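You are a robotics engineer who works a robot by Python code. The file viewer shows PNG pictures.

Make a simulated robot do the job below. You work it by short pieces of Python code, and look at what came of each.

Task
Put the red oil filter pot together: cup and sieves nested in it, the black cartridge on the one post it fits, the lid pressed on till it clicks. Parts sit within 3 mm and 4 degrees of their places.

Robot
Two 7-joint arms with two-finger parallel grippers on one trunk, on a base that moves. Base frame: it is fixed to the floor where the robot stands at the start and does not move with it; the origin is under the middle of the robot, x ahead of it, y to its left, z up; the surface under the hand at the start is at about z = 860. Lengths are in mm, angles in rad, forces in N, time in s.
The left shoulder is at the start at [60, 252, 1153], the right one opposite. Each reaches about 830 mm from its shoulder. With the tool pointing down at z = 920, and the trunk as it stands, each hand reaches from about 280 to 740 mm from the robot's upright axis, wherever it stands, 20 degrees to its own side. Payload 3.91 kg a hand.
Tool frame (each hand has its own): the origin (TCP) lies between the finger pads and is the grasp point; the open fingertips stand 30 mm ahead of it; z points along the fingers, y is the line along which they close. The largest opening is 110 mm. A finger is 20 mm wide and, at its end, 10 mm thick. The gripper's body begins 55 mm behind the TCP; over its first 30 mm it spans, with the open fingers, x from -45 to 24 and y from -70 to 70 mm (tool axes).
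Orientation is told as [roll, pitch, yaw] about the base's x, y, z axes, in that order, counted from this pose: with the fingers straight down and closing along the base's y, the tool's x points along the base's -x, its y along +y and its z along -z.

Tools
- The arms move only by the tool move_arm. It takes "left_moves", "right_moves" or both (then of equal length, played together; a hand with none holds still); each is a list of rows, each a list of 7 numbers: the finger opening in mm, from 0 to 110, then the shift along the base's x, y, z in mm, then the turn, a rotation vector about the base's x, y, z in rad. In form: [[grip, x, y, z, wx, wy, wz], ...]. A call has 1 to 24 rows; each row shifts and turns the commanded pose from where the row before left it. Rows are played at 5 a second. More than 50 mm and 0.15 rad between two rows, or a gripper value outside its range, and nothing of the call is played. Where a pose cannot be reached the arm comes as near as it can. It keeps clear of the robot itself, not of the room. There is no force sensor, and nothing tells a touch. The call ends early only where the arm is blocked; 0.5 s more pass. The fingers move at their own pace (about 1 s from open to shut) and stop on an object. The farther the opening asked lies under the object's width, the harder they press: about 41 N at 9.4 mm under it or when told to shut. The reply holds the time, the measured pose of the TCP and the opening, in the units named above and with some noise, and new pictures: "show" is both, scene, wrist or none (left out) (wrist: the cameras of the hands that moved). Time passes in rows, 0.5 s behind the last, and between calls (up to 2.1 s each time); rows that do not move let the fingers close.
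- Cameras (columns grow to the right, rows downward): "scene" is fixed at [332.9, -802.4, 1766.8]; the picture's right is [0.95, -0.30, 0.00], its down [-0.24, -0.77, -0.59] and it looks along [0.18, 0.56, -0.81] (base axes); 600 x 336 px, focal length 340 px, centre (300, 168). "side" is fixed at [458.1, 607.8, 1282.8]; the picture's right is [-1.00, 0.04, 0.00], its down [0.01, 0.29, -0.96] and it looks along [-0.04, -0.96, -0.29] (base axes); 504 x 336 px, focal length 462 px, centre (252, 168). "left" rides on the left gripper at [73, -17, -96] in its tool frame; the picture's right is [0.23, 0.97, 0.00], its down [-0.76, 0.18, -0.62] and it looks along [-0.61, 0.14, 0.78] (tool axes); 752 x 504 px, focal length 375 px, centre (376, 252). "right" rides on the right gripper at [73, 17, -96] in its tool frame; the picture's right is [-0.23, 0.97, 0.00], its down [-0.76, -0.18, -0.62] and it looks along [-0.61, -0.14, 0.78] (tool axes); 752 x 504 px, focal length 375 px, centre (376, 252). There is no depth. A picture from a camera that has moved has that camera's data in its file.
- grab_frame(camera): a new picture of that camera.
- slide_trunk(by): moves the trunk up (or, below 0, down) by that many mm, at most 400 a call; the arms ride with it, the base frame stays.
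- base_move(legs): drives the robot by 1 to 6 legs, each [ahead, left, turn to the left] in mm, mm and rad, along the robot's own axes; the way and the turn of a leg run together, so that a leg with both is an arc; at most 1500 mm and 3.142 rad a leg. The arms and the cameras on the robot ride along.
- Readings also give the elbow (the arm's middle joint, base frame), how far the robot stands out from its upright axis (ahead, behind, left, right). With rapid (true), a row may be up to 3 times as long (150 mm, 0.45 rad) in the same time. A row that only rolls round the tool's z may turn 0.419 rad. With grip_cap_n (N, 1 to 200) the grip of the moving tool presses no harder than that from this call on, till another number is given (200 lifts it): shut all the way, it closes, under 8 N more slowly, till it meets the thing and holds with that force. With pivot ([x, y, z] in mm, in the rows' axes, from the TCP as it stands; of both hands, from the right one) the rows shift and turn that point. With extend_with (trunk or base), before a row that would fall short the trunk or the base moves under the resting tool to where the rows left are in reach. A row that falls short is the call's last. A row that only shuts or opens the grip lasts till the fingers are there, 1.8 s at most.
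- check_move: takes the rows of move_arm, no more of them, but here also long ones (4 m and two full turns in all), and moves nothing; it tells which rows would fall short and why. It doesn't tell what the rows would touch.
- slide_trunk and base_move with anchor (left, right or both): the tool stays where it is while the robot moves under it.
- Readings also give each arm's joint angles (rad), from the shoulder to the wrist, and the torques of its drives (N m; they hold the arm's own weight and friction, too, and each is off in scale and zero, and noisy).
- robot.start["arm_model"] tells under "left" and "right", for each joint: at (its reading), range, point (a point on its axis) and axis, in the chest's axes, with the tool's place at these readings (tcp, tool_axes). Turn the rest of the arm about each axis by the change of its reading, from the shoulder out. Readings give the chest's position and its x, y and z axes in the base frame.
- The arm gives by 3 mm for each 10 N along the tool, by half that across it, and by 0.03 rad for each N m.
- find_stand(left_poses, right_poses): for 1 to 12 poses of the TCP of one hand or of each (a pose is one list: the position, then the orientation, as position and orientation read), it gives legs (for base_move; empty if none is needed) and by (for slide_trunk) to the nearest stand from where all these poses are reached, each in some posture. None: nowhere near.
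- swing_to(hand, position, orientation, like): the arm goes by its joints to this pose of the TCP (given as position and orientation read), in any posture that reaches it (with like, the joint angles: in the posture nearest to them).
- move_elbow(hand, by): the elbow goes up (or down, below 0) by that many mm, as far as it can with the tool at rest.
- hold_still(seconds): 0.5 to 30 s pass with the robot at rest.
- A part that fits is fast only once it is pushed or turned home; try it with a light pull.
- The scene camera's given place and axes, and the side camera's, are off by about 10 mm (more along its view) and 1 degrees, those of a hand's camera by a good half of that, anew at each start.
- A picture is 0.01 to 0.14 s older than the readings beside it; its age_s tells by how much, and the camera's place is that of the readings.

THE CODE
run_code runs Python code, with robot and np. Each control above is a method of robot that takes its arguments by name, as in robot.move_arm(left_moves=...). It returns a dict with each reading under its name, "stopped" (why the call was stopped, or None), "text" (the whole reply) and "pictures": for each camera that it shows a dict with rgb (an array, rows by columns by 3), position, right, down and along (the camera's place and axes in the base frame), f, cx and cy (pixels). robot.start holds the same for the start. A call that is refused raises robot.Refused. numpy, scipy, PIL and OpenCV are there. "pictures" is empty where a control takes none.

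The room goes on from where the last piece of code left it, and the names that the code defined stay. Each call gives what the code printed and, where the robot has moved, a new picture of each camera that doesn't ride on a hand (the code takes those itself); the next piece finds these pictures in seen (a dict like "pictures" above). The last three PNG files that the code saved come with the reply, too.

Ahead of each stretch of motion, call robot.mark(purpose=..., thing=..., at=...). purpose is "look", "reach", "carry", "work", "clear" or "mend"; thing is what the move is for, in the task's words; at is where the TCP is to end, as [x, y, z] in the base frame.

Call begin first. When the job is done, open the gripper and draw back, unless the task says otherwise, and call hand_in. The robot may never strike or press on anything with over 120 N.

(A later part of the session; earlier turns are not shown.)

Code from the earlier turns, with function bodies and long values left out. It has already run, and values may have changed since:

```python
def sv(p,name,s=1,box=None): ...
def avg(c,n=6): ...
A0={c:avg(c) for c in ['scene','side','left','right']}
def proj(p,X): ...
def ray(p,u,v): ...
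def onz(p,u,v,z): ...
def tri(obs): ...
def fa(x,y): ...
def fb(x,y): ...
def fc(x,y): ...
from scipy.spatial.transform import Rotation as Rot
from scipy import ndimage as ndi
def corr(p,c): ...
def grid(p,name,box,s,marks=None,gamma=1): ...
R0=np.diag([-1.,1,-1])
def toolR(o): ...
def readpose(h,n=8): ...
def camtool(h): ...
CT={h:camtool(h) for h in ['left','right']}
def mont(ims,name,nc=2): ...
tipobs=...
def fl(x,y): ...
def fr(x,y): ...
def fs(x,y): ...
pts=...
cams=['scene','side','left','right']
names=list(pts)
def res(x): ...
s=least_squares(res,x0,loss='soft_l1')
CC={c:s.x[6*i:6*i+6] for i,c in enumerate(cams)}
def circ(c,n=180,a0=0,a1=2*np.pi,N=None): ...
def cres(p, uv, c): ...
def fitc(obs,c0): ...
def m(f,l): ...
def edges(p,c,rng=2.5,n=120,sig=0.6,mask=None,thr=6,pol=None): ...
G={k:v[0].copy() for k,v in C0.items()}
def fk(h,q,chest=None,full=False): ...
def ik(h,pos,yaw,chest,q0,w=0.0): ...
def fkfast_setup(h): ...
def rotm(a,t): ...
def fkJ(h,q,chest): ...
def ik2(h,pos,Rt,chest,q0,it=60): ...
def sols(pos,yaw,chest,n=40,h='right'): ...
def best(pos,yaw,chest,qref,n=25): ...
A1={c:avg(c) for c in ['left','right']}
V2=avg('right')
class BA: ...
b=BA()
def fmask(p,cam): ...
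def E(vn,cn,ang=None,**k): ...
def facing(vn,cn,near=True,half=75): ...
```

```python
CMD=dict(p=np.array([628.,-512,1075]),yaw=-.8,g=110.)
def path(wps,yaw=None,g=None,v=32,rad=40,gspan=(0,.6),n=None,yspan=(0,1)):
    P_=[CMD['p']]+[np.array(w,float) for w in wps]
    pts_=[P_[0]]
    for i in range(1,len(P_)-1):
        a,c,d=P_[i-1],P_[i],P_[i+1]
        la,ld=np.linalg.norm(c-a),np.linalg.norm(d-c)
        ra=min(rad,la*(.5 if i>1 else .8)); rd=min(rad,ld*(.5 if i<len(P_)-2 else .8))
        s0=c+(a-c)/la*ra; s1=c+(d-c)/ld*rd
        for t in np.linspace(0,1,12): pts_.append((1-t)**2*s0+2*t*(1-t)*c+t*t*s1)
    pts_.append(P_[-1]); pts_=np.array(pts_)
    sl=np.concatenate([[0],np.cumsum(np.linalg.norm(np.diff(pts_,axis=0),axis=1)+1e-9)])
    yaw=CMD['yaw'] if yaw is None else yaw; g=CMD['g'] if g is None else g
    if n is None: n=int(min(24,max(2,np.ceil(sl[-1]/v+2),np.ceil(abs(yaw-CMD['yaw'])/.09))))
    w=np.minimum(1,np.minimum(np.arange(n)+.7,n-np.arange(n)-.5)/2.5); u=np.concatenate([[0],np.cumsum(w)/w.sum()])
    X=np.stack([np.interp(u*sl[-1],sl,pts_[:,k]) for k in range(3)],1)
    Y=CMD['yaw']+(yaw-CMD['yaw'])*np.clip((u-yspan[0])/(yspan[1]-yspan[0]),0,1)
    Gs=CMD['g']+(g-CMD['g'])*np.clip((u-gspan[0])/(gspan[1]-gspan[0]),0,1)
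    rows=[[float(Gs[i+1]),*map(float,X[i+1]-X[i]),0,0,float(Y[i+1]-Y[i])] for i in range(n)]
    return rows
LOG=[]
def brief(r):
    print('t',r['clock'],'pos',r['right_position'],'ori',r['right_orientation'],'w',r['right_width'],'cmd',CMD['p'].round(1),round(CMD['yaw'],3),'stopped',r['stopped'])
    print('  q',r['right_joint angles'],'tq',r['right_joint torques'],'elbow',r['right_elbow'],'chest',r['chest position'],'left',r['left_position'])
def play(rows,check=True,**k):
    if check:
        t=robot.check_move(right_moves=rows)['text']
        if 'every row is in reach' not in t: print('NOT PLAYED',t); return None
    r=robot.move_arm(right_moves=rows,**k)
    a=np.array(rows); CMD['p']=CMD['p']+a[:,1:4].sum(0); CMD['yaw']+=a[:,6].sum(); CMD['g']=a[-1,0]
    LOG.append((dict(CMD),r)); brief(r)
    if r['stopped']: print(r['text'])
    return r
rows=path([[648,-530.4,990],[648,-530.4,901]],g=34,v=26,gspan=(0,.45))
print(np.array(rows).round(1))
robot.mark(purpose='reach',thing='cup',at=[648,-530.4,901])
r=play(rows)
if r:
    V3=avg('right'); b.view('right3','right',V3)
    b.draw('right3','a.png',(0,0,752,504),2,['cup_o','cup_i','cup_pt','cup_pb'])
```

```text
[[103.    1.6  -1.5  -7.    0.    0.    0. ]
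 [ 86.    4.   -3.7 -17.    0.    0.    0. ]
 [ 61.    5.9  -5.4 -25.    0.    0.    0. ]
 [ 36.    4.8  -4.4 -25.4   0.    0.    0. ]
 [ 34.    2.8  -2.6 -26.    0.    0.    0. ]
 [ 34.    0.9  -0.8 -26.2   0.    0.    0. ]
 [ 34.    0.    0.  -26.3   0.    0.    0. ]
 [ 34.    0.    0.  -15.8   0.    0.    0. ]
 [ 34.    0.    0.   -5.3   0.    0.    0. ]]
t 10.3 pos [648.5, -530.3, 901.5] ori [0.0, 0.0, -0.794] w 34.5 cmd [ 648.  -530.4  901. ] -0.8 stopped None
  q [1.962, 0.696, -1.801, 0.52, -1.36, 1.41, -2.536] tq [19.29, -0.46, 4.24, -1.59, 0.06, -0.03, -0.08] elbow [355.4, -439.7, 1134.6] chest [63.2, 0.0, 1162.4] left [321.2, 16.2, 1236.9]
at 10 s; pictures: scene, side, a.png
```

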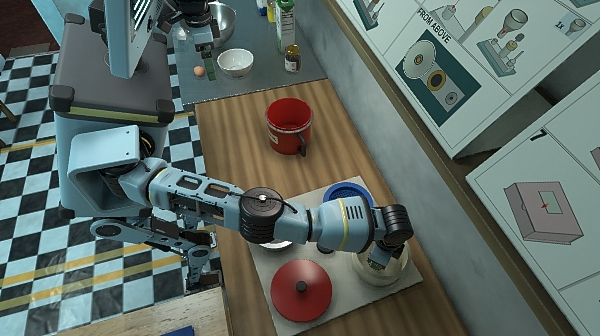

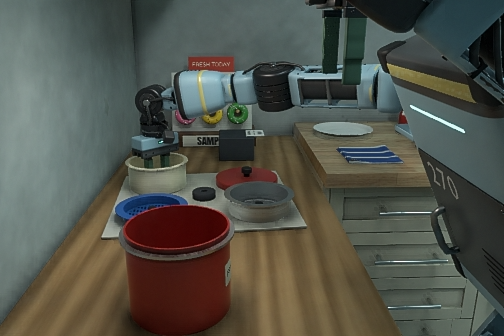

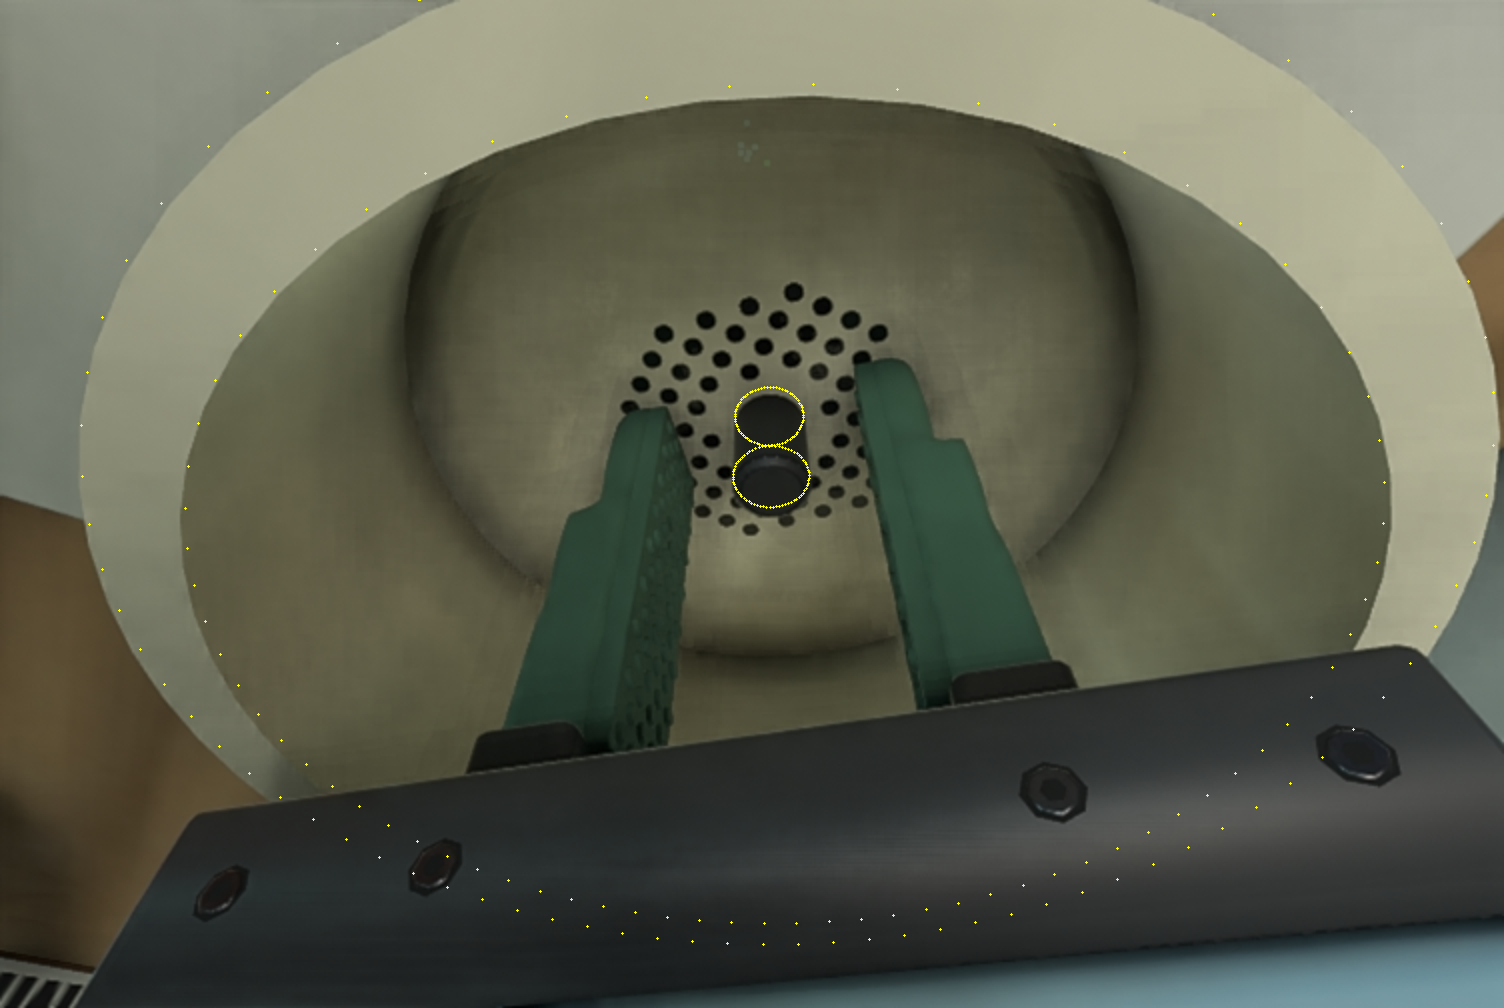

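```python
def fmask(p,cam):
    if '_m' not in p:
        a=p['rgb'].astype(int)
        g=(a[...,1]>a[...,0]*1.3+2)&(a[...,1]>a[...,2]*1.02)
        g=ndi.binary_opening(g,iterations=2)
        H,W=g.shape; vv,uu=np.mgrid[:H,:W]
        if cam=='right': g|=vv>(403-(uu-100)*0.136)
        elif cam=='left': g|=vv>(266+uu*0.158)
        else: g[:]=False
        p['_m']=ndi.binary_dilation(g,iterations=4)
    return p['_m']
for rg in [8,3]:
    E('right3','cup_o',rng=rg); E('right3','cup_i',rng=rg)
    E('right3','cup_pt',ang=facing('right3','cup_pt',False,90),n=40,rng=min(rg,5),pol=[1,1,1]); E('right3','cup_pb',ang=facing('right3','cup_pt',True,90),n=40,rng=min(rg,5),pol=[1,1,1])
    b.solve(5)
b.show('c_right','v_right2','v_right3','tip','zmat','cup','cup_z','cup_dpt','cup_dpb','r_cup_p','r_cup_o','r_cup_i','pot','pot_z')
def toolcam(p):
    # picture with the calibrated camera placed in the tool frame
    q=corr(CT['right'],b.par['c_right']['v']); q['rgb']=p['rgb']; return q
def view_tool(vn):
    # tool pose implied by fitted view
    q=b.cam(vn); t=corr(CT['right'],b.par['c_right']['v'])
    Bw=np.stack([q['right'],q['down'],q['along']],1);Bt=np.stack([t['right'],t['down'],t['along']],1)
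    Rw=Bw@Bt.T; return q['position']-Rw@t['position'],Rw
for vn in ['right2','right3']:
    p_,Rw=view_tool(vn); print(p_,Rot.from_matrix(Rw@R0.T).as_euler('xyz'))
c=b.C('cup_pb'); print('post base in tool',Rw.T@(c[:3]-p_))
b.draw('right3','a.png',(300,140,480,300),6,['cup_pt','cup_pb'],.7)
```

```text
c_right [ 0.001 -0.006  0.004 -2.502 -5.178  0.39 ] +- [0.001 0.001 0.001 0.227 0.471 0.586]
v_right2 [ 0.     0.     0.002  0.238 -0.208  0.147] +- [0.001 0.001 0.001 0.432 0.431 0.378]
v_right3 [ 0.002  0.     0.    -0.048 -0.721  0.289] +- [0.001 0.002 0.002 0.428 0.394 0.452]
tip [ 9.5 30. ] +- [0.1 0.7]
zmat [864.5] +- [0.9]
cup [ 648.2 -530.6] +- [0.5 0.5]
cup_z [934.3] +- [0.8]
cup_dpt [-46.] +- [0.1]
cup_dpb [-66.2] +- [0.2]
r_cup_p [6.9] +- [0.1]
r_cup_o [78.4] +- [0.1]
r_cup_i [69.3] +- [0.1]
pot [539.4 -10.1] +- [0.6 0.4]
pot_z [991.6] +- [0.9]
[ 627.11  -512.108 1074.51 ] [ 0.003 -0.003 -0.797]
[ 647.5   -529.767  901.092] [ 0.001  0.001 -0.795]
post base in tool [-1.141 -0.105 33.027]
at 10 s; pictures: a.png
```

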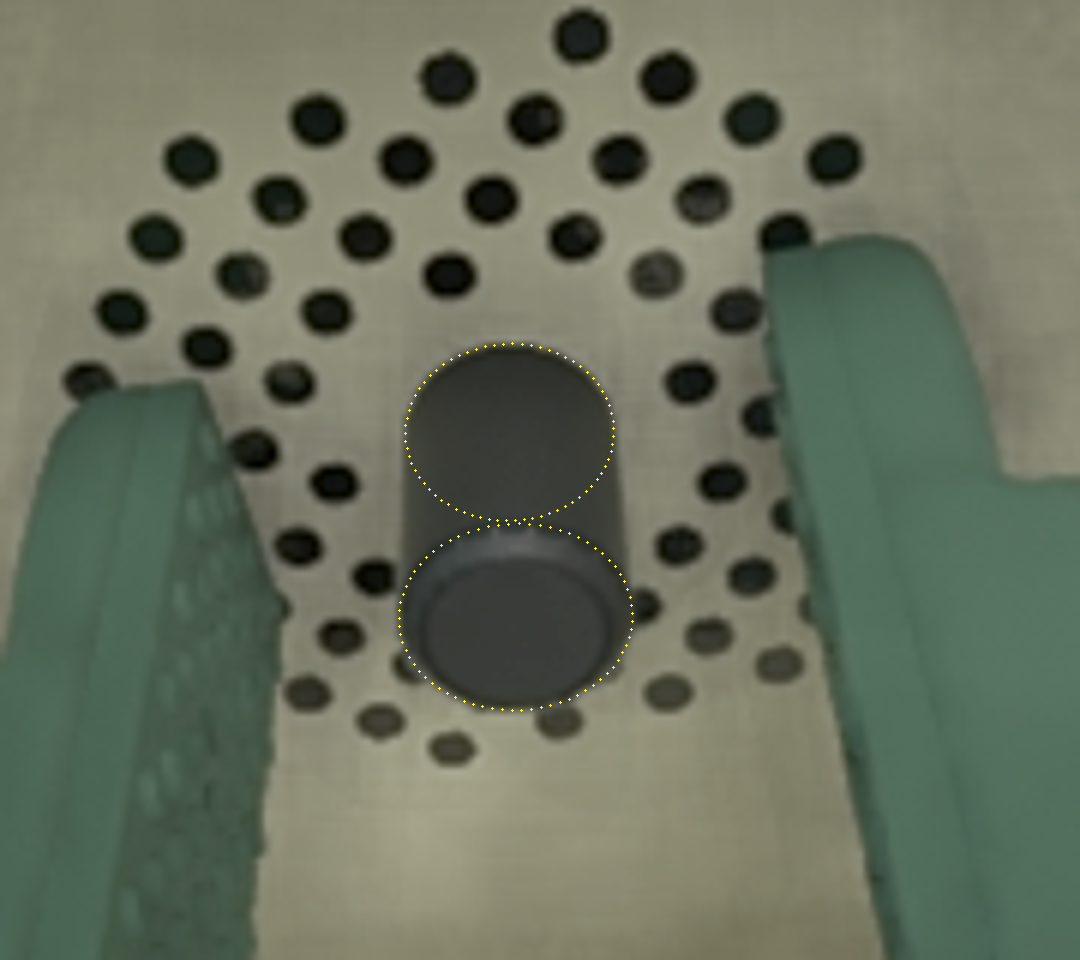

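```python
robot.mark(purpose='reach',thing='cup',at=[648,-530.4,901])
r=play([[0,0,0,0,0,0,0]],check=False)
V4=avg('right',3)
rows=path([[646,-526,985],[580,-250,1075],[539.4,-10,1075],[539.4,-10,1046]],yaw=-.3,v=34,rad=70,yspan=(.1,.9))
print(len(rows),np.abs(np.array(rows)[:,1:4]).max())
if 9<r['right_width']<15:
    robot.mark(purpose='carry',thing='cup',at=[539.4,-10,962])
    r=play(rows)
    if r:
        W5={c:avg(c) for c in cams}
        sv(W5['right'],'a.png',1.5); sv(W5['left'],'b.png',4,(180,100,460,340)); sv(W5['side'],'c.png',4,(60,60,320,336))
```

```text
t 10.8 pos [648.5, -530.2, 901.6] ori [0.0, 0.0, -0.794] w 13.1 cmd [ 648.  -530.4  901. ] -0.8 stopped None
  q [1.963, 0.698, -1.801, 0.52, -1.361, 1.412, -2.534] tq [19.64, 0.06, 3.84, -1.69, 0.14, 0.04, -0.09] elbow [352.5, -444.9, 1134.9] chest [63.2, 0.0, 1162.4] left [321.3, 16.2, 1236.8]
21 32.76644872708441
t 15.3 pos [539.7, -9.6, 1047.0] ori [0.002, 0.003, -0.303] w 13.2 cmd [ 539.4  -10.  1046. ] -0.3 stopped None
  q [2.311, 0.185, -1.747, 1.414, -1.257, 1.503, -1.648] tq [19.57, 1.38, 8.35, -1.78, 0.02, -0.11, -0.1] elbow [404.1, -282.5, 1247.9] chest [63.2, -0.3, 1162.8] left [321.4, 16.0, 1236.8]
at 15 s; pictures: scene, side, a.png, b.png, c.png
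```

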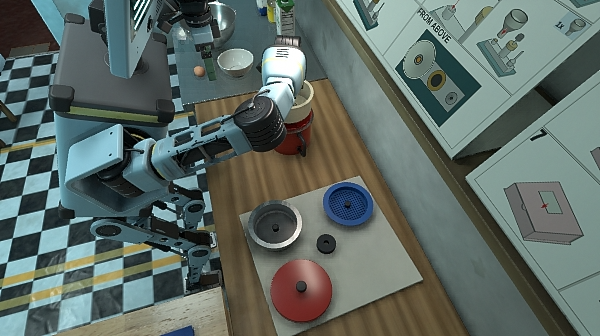

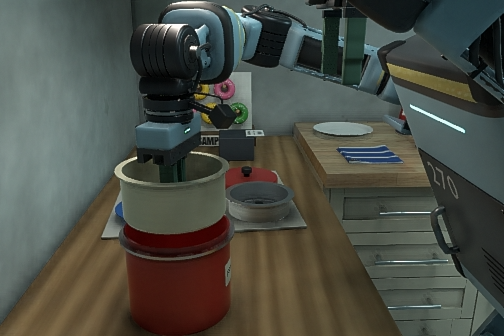

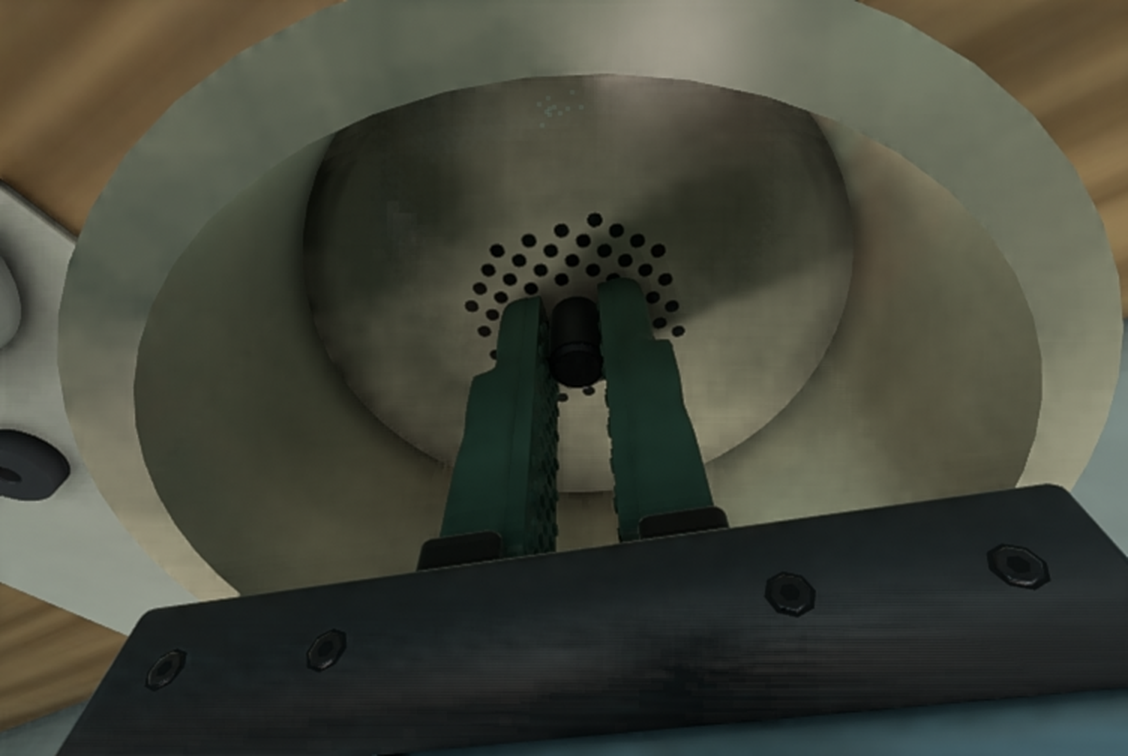

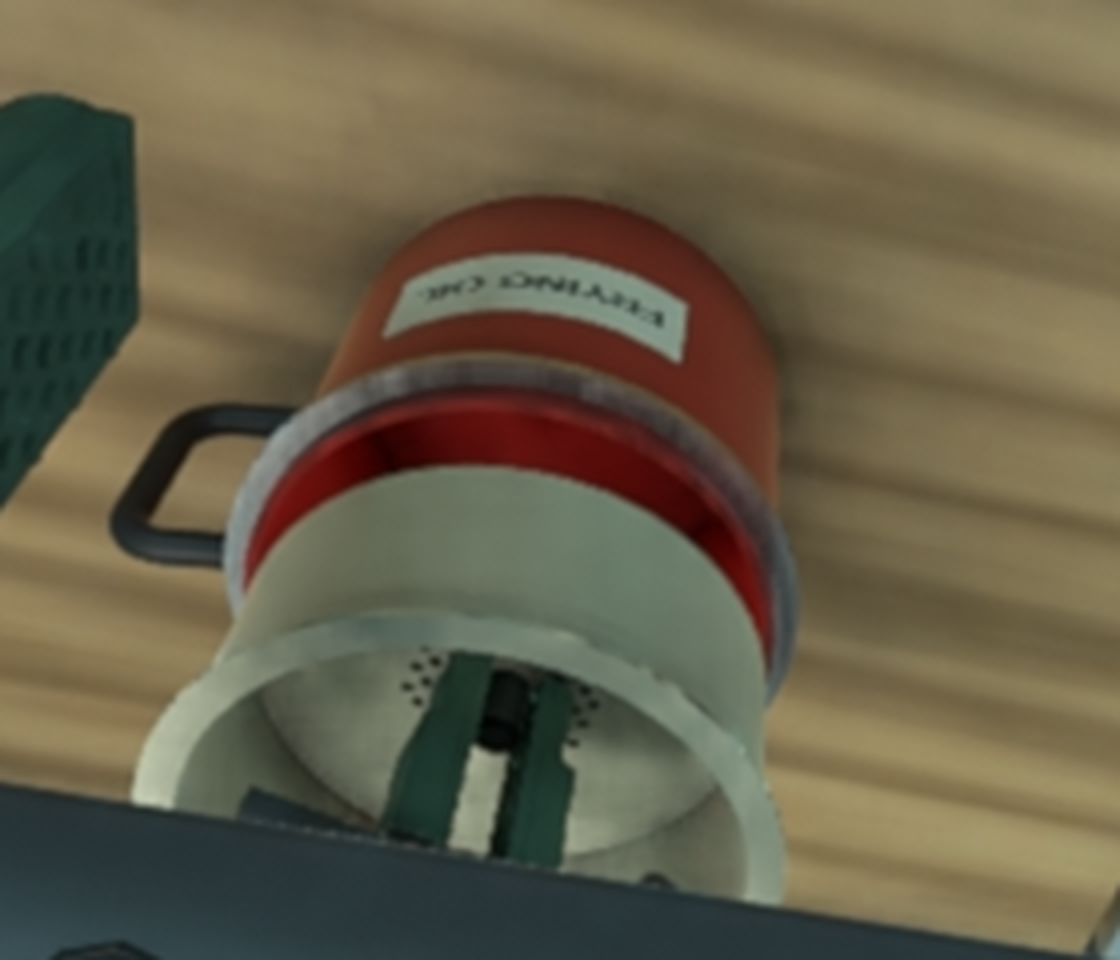

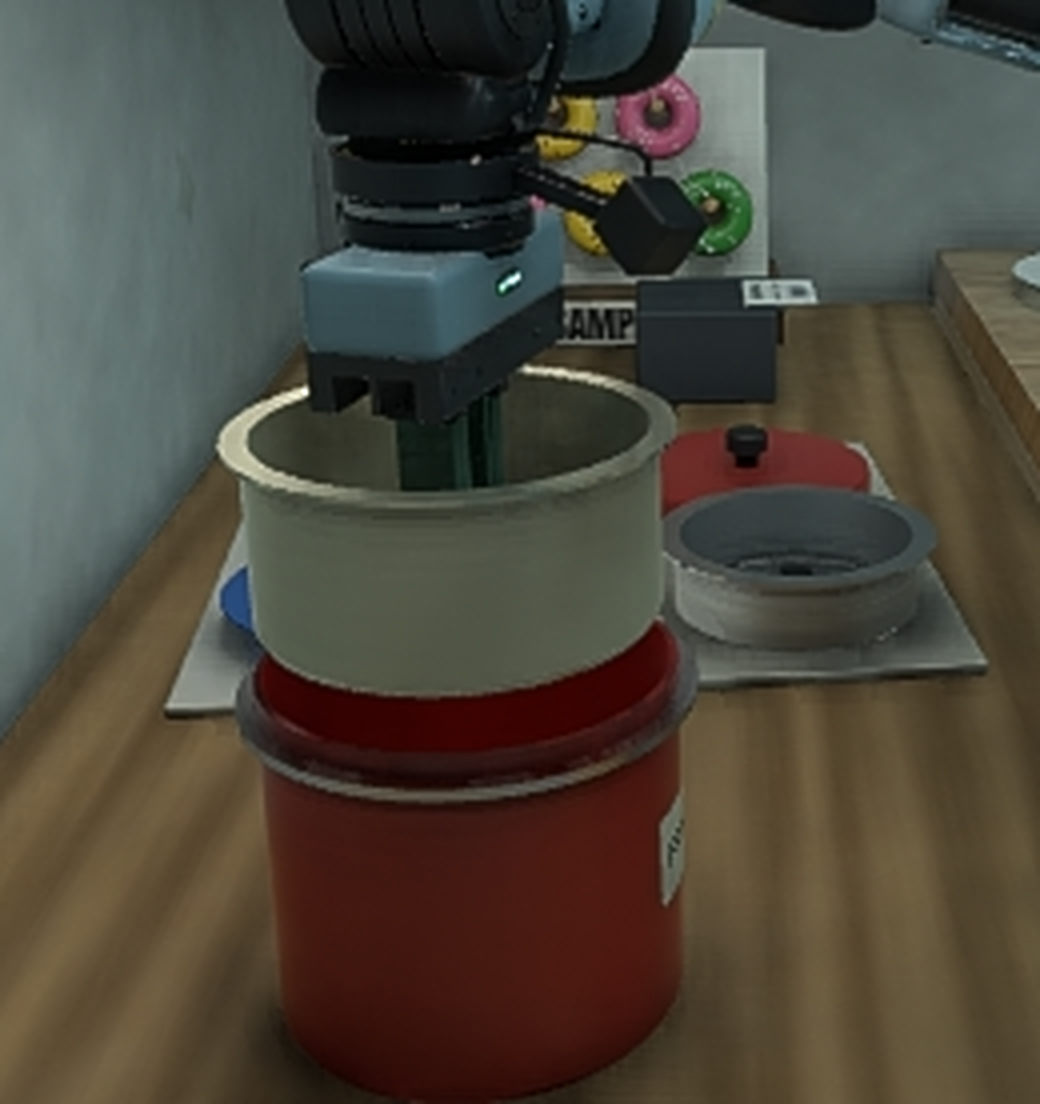

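```python
b.eobs=[o for o in b.eobs if o[1]!='pot_o']
b.defc('pot_b','pot','pot_z+pot_db','r_pot_b',-130,75.5)
b.defc('band','pot','pot_z+band_d','r_band',-12,82)
b.view('left5','left',W5['left']); b.view('side5','side',W5['side']); b.view('right5','right',W5['right']); b.view('scene5','scene',W5['scene'])
b.add('cup5',[540.4,-10.3],20); b.add('cup5_z',1079.5,20)
b.defc('cup5_o','cup5','cup5_z','r_cup_o'); b.defc('cup5_i','cup5','cup5_z','r_cup_i')
b.defc('cup5_b','cup5','cup5_z+cup_db','r_cup_b',-70,71)
b.defc('cup5_pb','cup5','cup5_z+cup_dpb','r_cup_p');b.defc('cup5_pt','cup5','cup5_z+cup_dpt','r_cup_p')
cs=['pot_b','band','pot_i','cup5_o','cup5_i','cup5_b']
b.draw('left5','a.png',(200,130,400,340),6,cs); b.draw('side5','b.png',(100,130,250,336),6,cs); b.draw('right5','c.png',(0,0,752,504),1.5,['cup5_o','cup5_i','cup5_pb','cart','cart_b'])
```

```text
at 15 s; pictures: a.png, b.png, c.png
```

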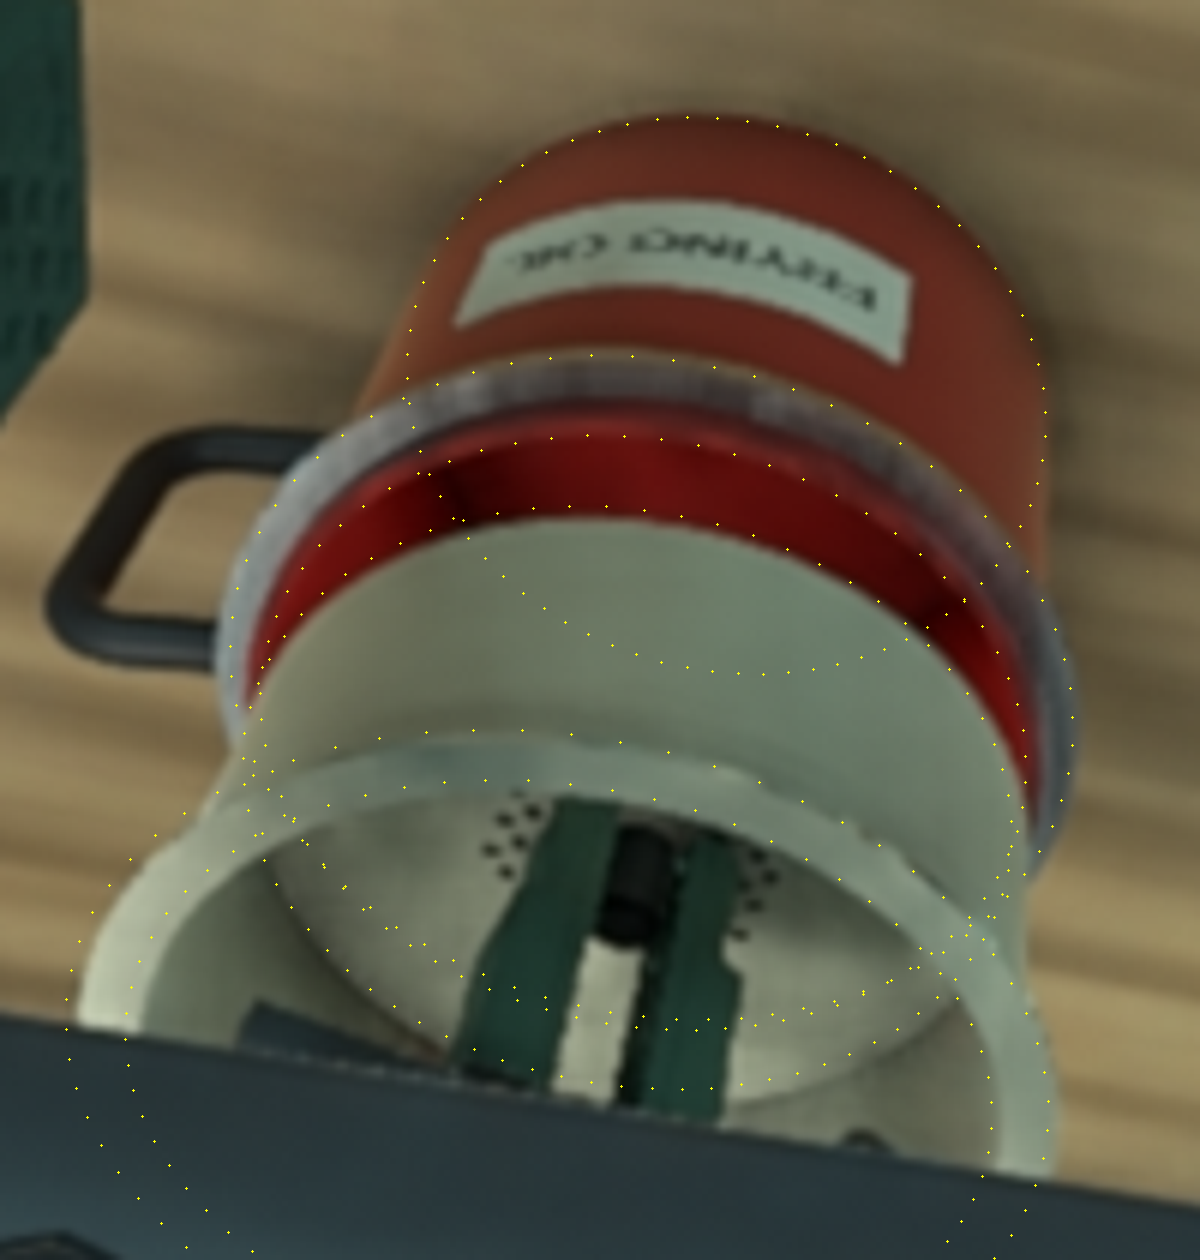

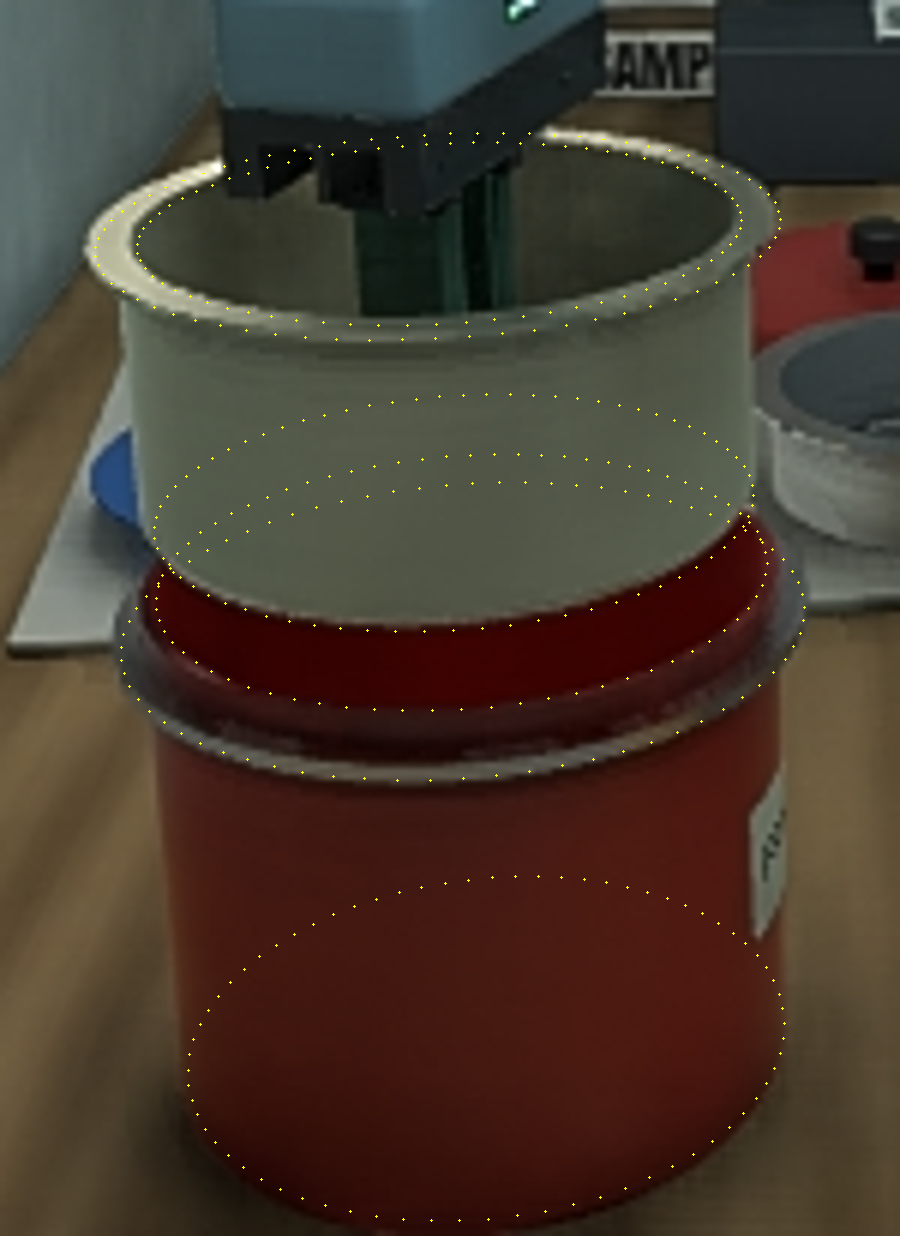

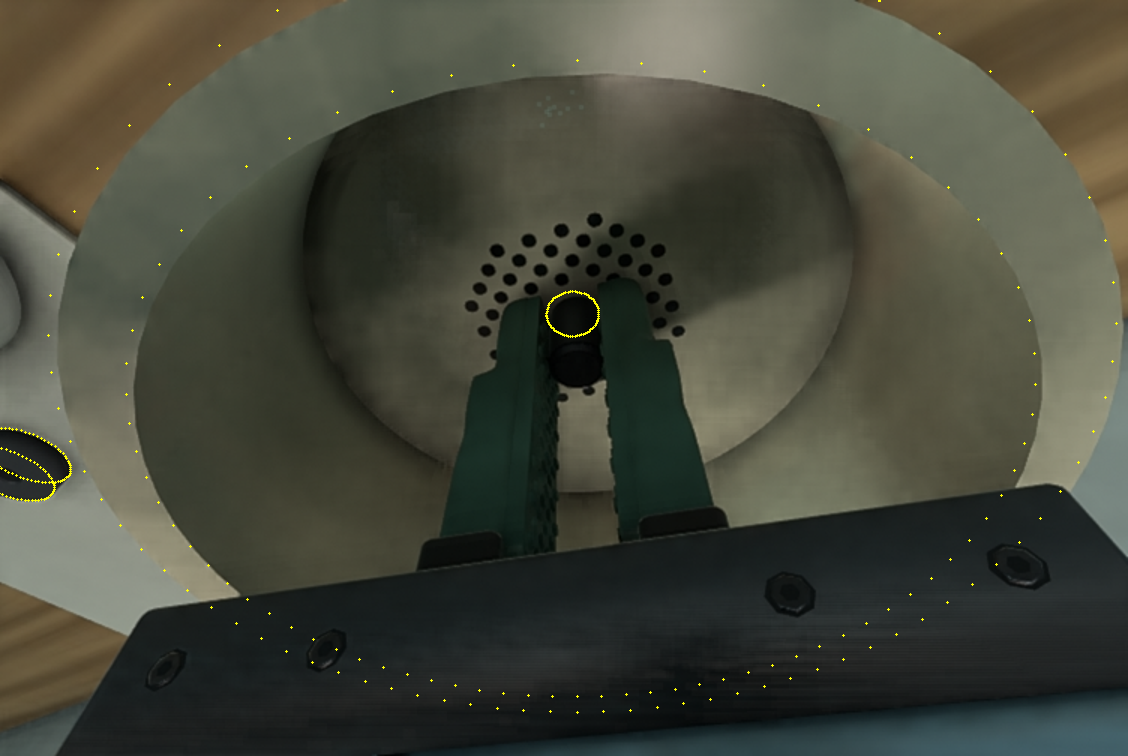

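```python
b.par['cup5']['v'][:]=[541.6,-9.2]
for rg in [3,2]:
    for vn in ['left0','left1','left5','side0','side5','scene0','right0','right1']:
        if vn[:4]!='side' : E(vn,'pot_b',ang=facing(vn,'pot_b',True,60),rng=rg,pol=[0,1,0])
        else: E(vn,'pot_b',ang=facing(vn,'pot_b',True,70),rng=rg,pol=[0,1,0],thr=3)
        if vn[:4] in('left','side'): E(vn,'band',ang=facing(vn,'band',True,100),rng=rg,pol=[.3,-.3,-1])
    for vn in ['left5','side5']:
        E(vn,'cup5_b',ang=facing(vn,'cup5_b',True,65),rng=rg)
        E(vn,'cup5_i',rng=rg,ang=facing(vn,'cup5_b',True,130))
    E('side5','cup5_o',rng=rg,ang=facing('side5','cup5_b',False,110))
    E('right5','cup5_o',rng=rg*2.5); E('right5','cup5_i',rng=rg*2.5)
    E('right5','cart',ang=facing('right5','cart',False,80),rng=rg,pol=[1,1,1]);E('right5','cart_b',ang=facing('right5','cart',True,80),rng=rg,pol=[1,1,1])
    b.solve(4)
b.show('c_right','v_right5','v_left5','pot','pot_z','cup5','cup5_z','cup_db','r_cup_b','r_pot_i','pot_db','r_pot_b','band_d','r_band','zmat')
p_,Rw=view_tool('right5'); print(p_,Rot.from_matrix(Rw@R0.T).as_euler('xyz'),Rw.T@(b.C('cup5_pb')[:3]-p_))
b.draw('left5','a.png',(200,130,400,340),6); b.draw('side5','b.png',(100,130,250,336),6)
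```

```text
c_right [ 0.002 -0.006  0.004 -2.504 -5.111  0.327] +- [0.001 0.001 0.001 0.201 0.461 0.584]
v_right5 [ 0.002  0.    -0.     0.859  0.344 -1.659] +- [0.001 0.001 0.001 0.375 0.338 0.363]
v_left5 [ 0.001  0.001  0.002 -0.442  1.051 -0.606] +- [0.001 0.001 0.002 0.489 0.424 0.49 ]
pot [540.  -10.6] +- [0.4 0.3]
pot_z [990.8] +- [0.8]
cup5 [541.4  -8.7] +- [0.4 0.3]
cup5_z [1081.7] +- [0.8]
cup_db [-68.6] +- [0.3]
r_cup_b [72.] +- [0.2]
r_pot_i [73.] +- [0.1]
pot_db [-132.6] +- [0.3]
r_pot_b [75.8] +- [0.2]
band_d [-10.6] +- [0.2]
r_band [83.4] +- [0.1]
zmat [864.7] +- [0.8]
[ 540.458   -8.092 1048.169] [ 0.002  0.003 -0.301] [-1.128 -0.341 32.601]
at 15 s; pictures: a.png, b.png
```

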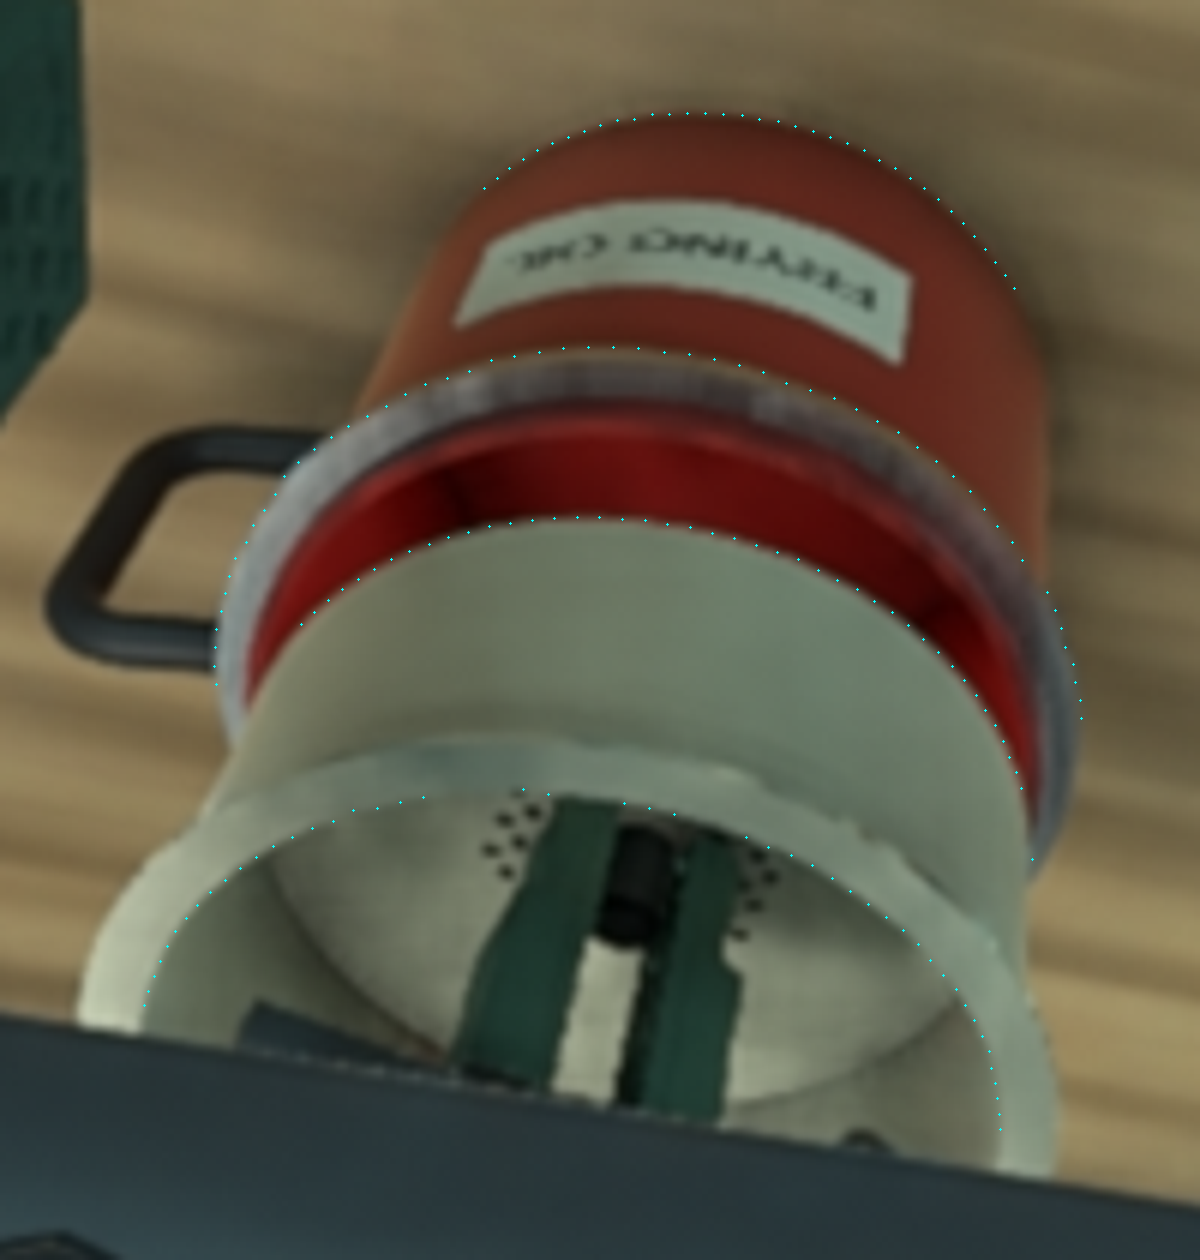

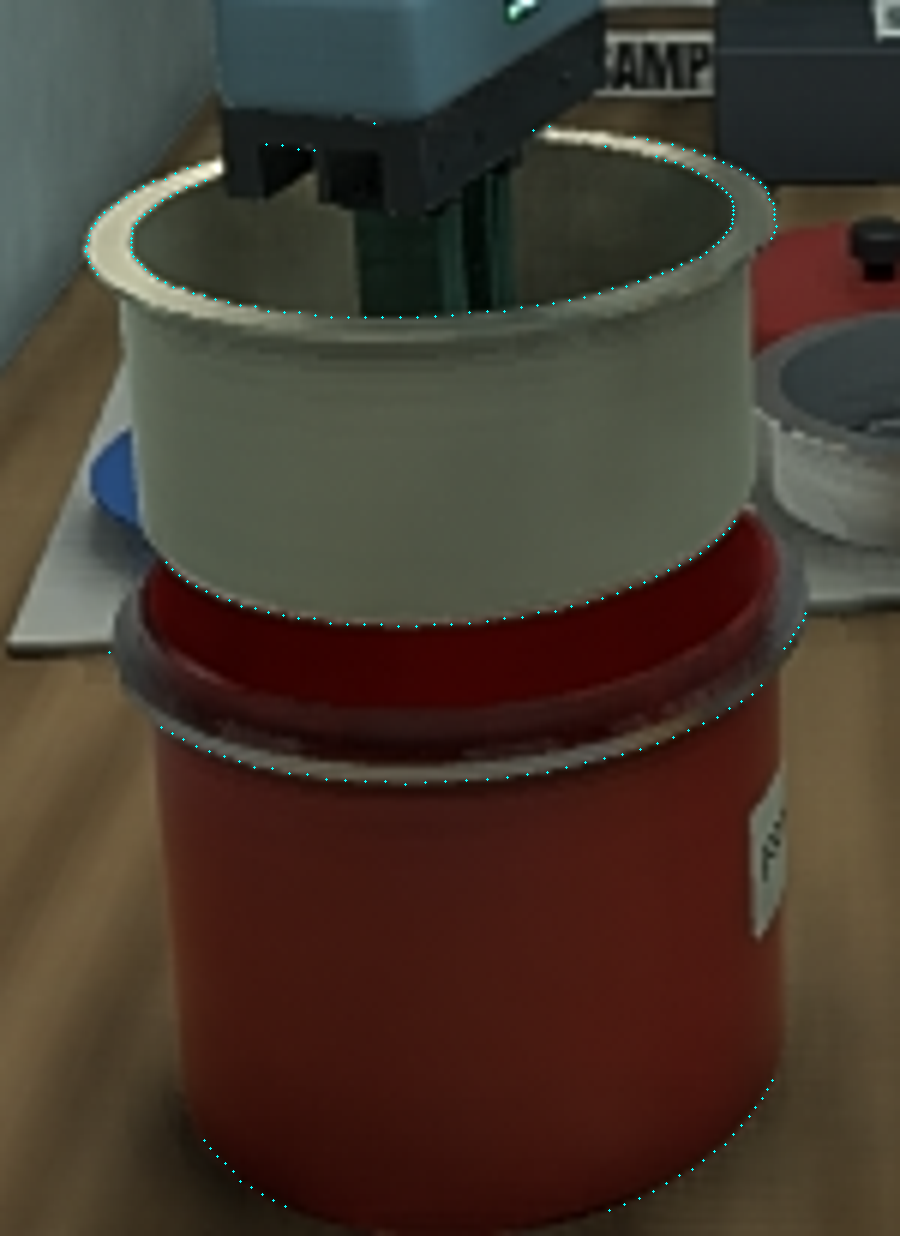

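```python
robot.mark(purpose='carry',thing='cup',at=[538,-11.9,958])
rows=[[0,-.9,-1.2,-5,0,0,0],[0,-.5,-.7,-9,0,0,0],[0,0,0,-8,0,0,0],[0,0,0,-7,0,0,0]]
r=play(rows)
def snap(k,cs=('left','side','right'),n=4):
    for c in cs: b.view(c+str(k),c,avg(c,n))
snap(6)
b.add('cup6',[540,-10.6],20); b.add('cup6_z',1052.7,20)
b.defc('cup6_o','cup6','cup6_z','r_cup_o'); b.defc('cup6_i','cup6','cup6_z','r_cup_i')
def potedges(k,rg=2):
    for vn in ['left%s'%k,'side%s'%k]:
        E(vn,'pot_b',ang=facing(vn,'pot_b',True,65),rng=rg,pol=[0,1,0],thr=3)
        E(vn,'band',ang=facing(vn,'band',True,100),rng=rg,pol=[.3,-.3,-1])
for rg in [3,2]:
    potedges(6,rg)
    for vn in ['left6','side6']: E(vn,'cup6_i',rng=rg,ang=facing(vn,'cup6_i',True,130))
    E('side6','cup6_o',rng=rg,ang=facing('side6','cup6_o',False,110))
    E('right6','cup6_o',rng=rg*2.5); E('right6','cup6_i',rng=rg*2.5)
    b.solve(3)
b.show('v_right6','v_left6','pot','pot_z','cup6','cup6_z')
p_,Rw=view_tool('right6'); print(p_,Rot.from_matrix(Rw@R0.T).as_euler('xyz'),Rw.T@(b.C('cup6_o')[:3]-p_))
mont([b.draw('left6',None,(200,130,400,340),4),b.draw('side6',None,(90,130,260,336),4)],'a.png')
```

```text
t 16.6 pos [539.4, -11.4, 1015.2] ori [0.0, 0.003, -0.303] w 13.2 cmd [ 538.   -11.9 1017. ] -0.3 stopped None
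  q [2.265, 0.197, -1.772, 1.447, -1.299, 1.457, -1.63] tq [19.81, 0.38, 8.46, -2.06, 0.02, -0.04, -0.05] elbow [404.4, -289.9, 1234.2] chest [63.2, -0.1, 1162.8] left [321.5, 16.2, 1236.8]
v_right6 [ 0.     0.    -0.001  0.556  0.684 -0.361] +- [0.001 0.002 0.002 0.34  0.295 0.327]
v_left6 [ 0.    -0.     0.    -0.136  0.417 -0.398] +- [0.001 0.001 0.002 0.488 0.416 0.468]
pot [539.8 -10.7] +- [0.4 0.3]
pot_z [990.7] +- [0.8]
cup6 [539.7 -11.4] +- [0.4 0.3]
cup6_z [1050.] +- [0.8]
[ 538.82   -10.853 1016.394] [-0.     0.002 -0.3  ] [ -0.926  -0.231 -33.586]
at 17 s; pictures: scene, side, a.png
```

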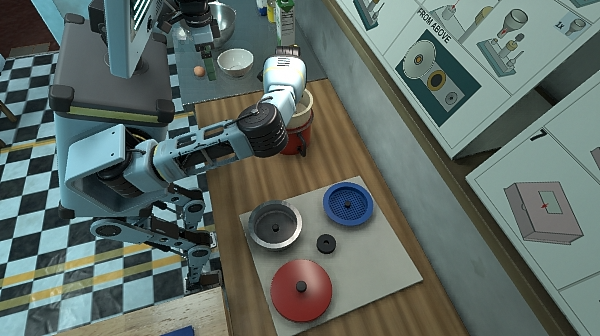

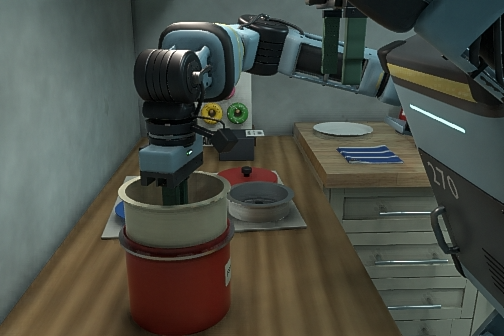

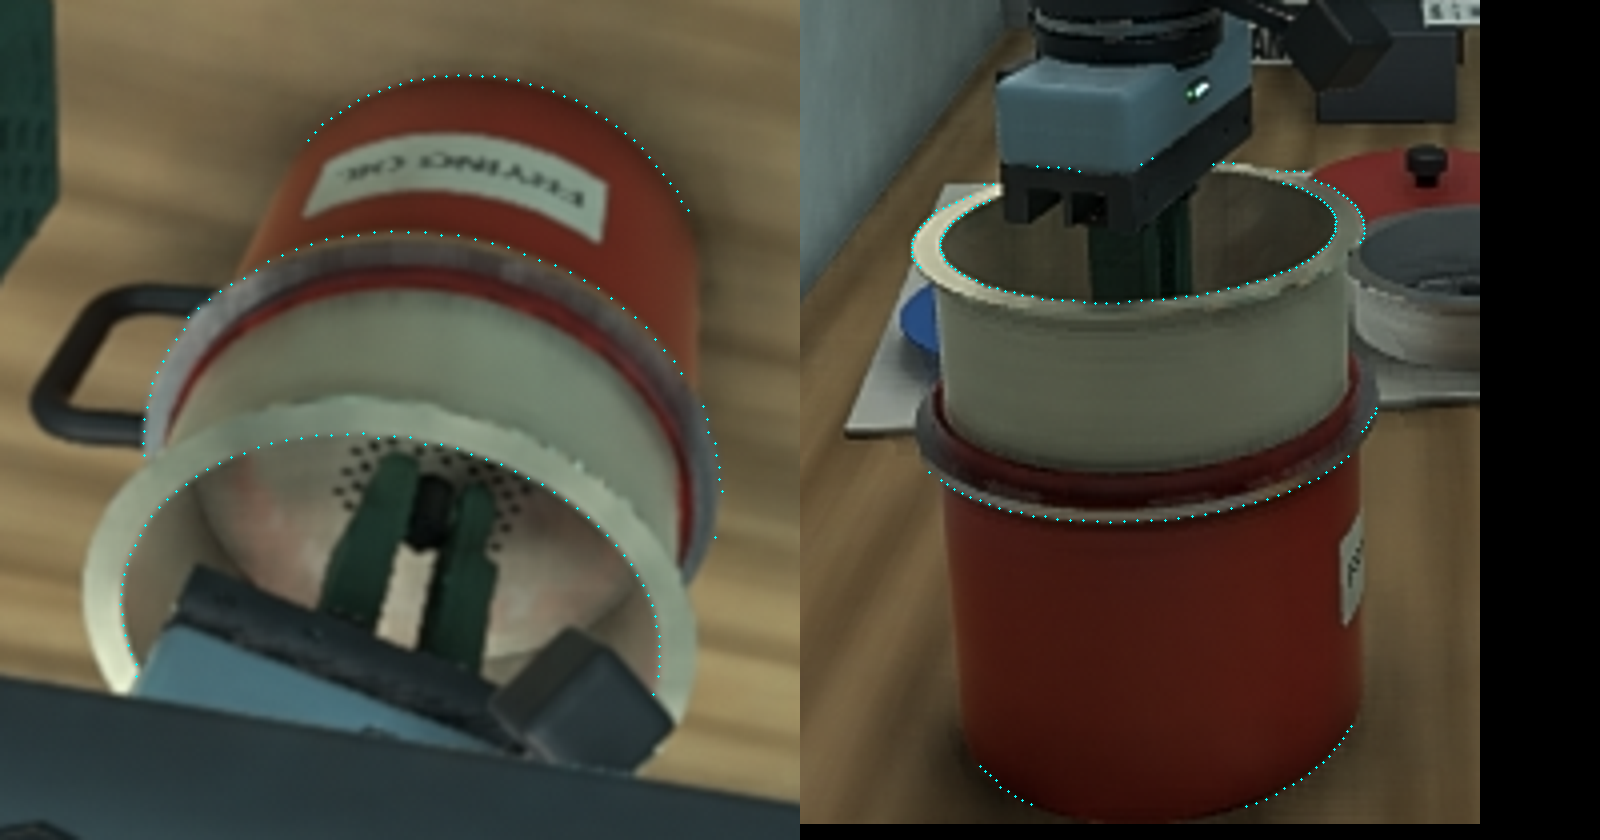

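```python
robot.mark(purpose='carry',thing='cup',at=[538,-11.4,959.5])
rows=[[0,0,.3,-9,0,0,0],[0,0,.2,-15,0,0,0],[0,0,0,-15,0,0,0],[0,0,0,-10,0,0,0],[0,0,0,-5.5,0,0,0],[0,0,0,-3,0,0,0]]
r=play(rows)
snap(7)
def held(k,o,xy,z,cs=('o','i'),rgs=(3,2),right=True):
    n='%s%s'%(o,k)
    b.add(n,xy,20); b.add(n+'_z',z,20)
    for c in cs: b.defc(n+'_'+c,n,n+'_z','r_%s_%s'%(o,c))
    for rg in rgs:
        potedges(k,rg)
        for vn in ['left%s'%k,'side%s'%k]: E(vn,n+'_i',rng=rg,ang=facing(vn,n+'_i',True,130))
        E('side%s'%k,n+'_o',rng=rg,ang=facing('side%s'%k,n+'_o',False,110))
        if right: E('right%s'%k,n+'_o',rng=rg*2.5); E('right%s'%k,n+'_i',rng=rg*2.5)
        b.solve(3)
    b.show('v_right%s'%k,'v_left%s'%k,'pot','pot_z',n,n+'_z')
    p_,Rw=view_tool('right%s'%k); print(p_,Rot.from_matrix(Rw@R0.T).as_euler('xyz'),Rw.T@(b.C(n+'_o')[:3]-p_))
    mont([b.draw('left%s'%k,None,(200,130,400,340),4),b.draw('side%s'%k,None,(90,130,260,336),4)],'a.png')
held(7,'cup',[539.8,-10.8],993.5)
```

```text
t 18.1 pos [537.7, -9.8, 960.6] ori [0.001, 0.0, -0.3] w 13.2 cmd [538.  -11.4 959.5] -0.3 stopped None
  q [2.197, 0.185, -1.834, 1.459, -1.358, 1.367, -1.614] tq [18.33, 0.25, 7.42, -0.69, -0.07, -0.28, 0.13] elbow [409.5, -284.7, 1204.9] chest [64.1, 1.2, 1162.4] left [321.2, 16.1, 1236.9]
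v_right7 [-0.     0.001 -0.     1.076 -0.607  0.701] +- [0.001 0.001 0.002 0.317 0.275 0.304]
v_left7 [-0.    -0.    -0.     0.108 -0.184 -0.312] +- [0.001 0.001 0.002 0.491 0.43  0.472]
pot [539.6 -10.9] +- [0.3 0.3]
pot_z [991.1] +- [0.8]
cup7 [539.6  -9.9] +- [0.3 0.3]
cup7_z [994.5] +- [0.8]
[538.883  -9.464 960.908] [ 0.     0.001 -0.299] [ -0.821  -0.202 -33.555]
at 18 s; pictures: scene, side, a.png
```

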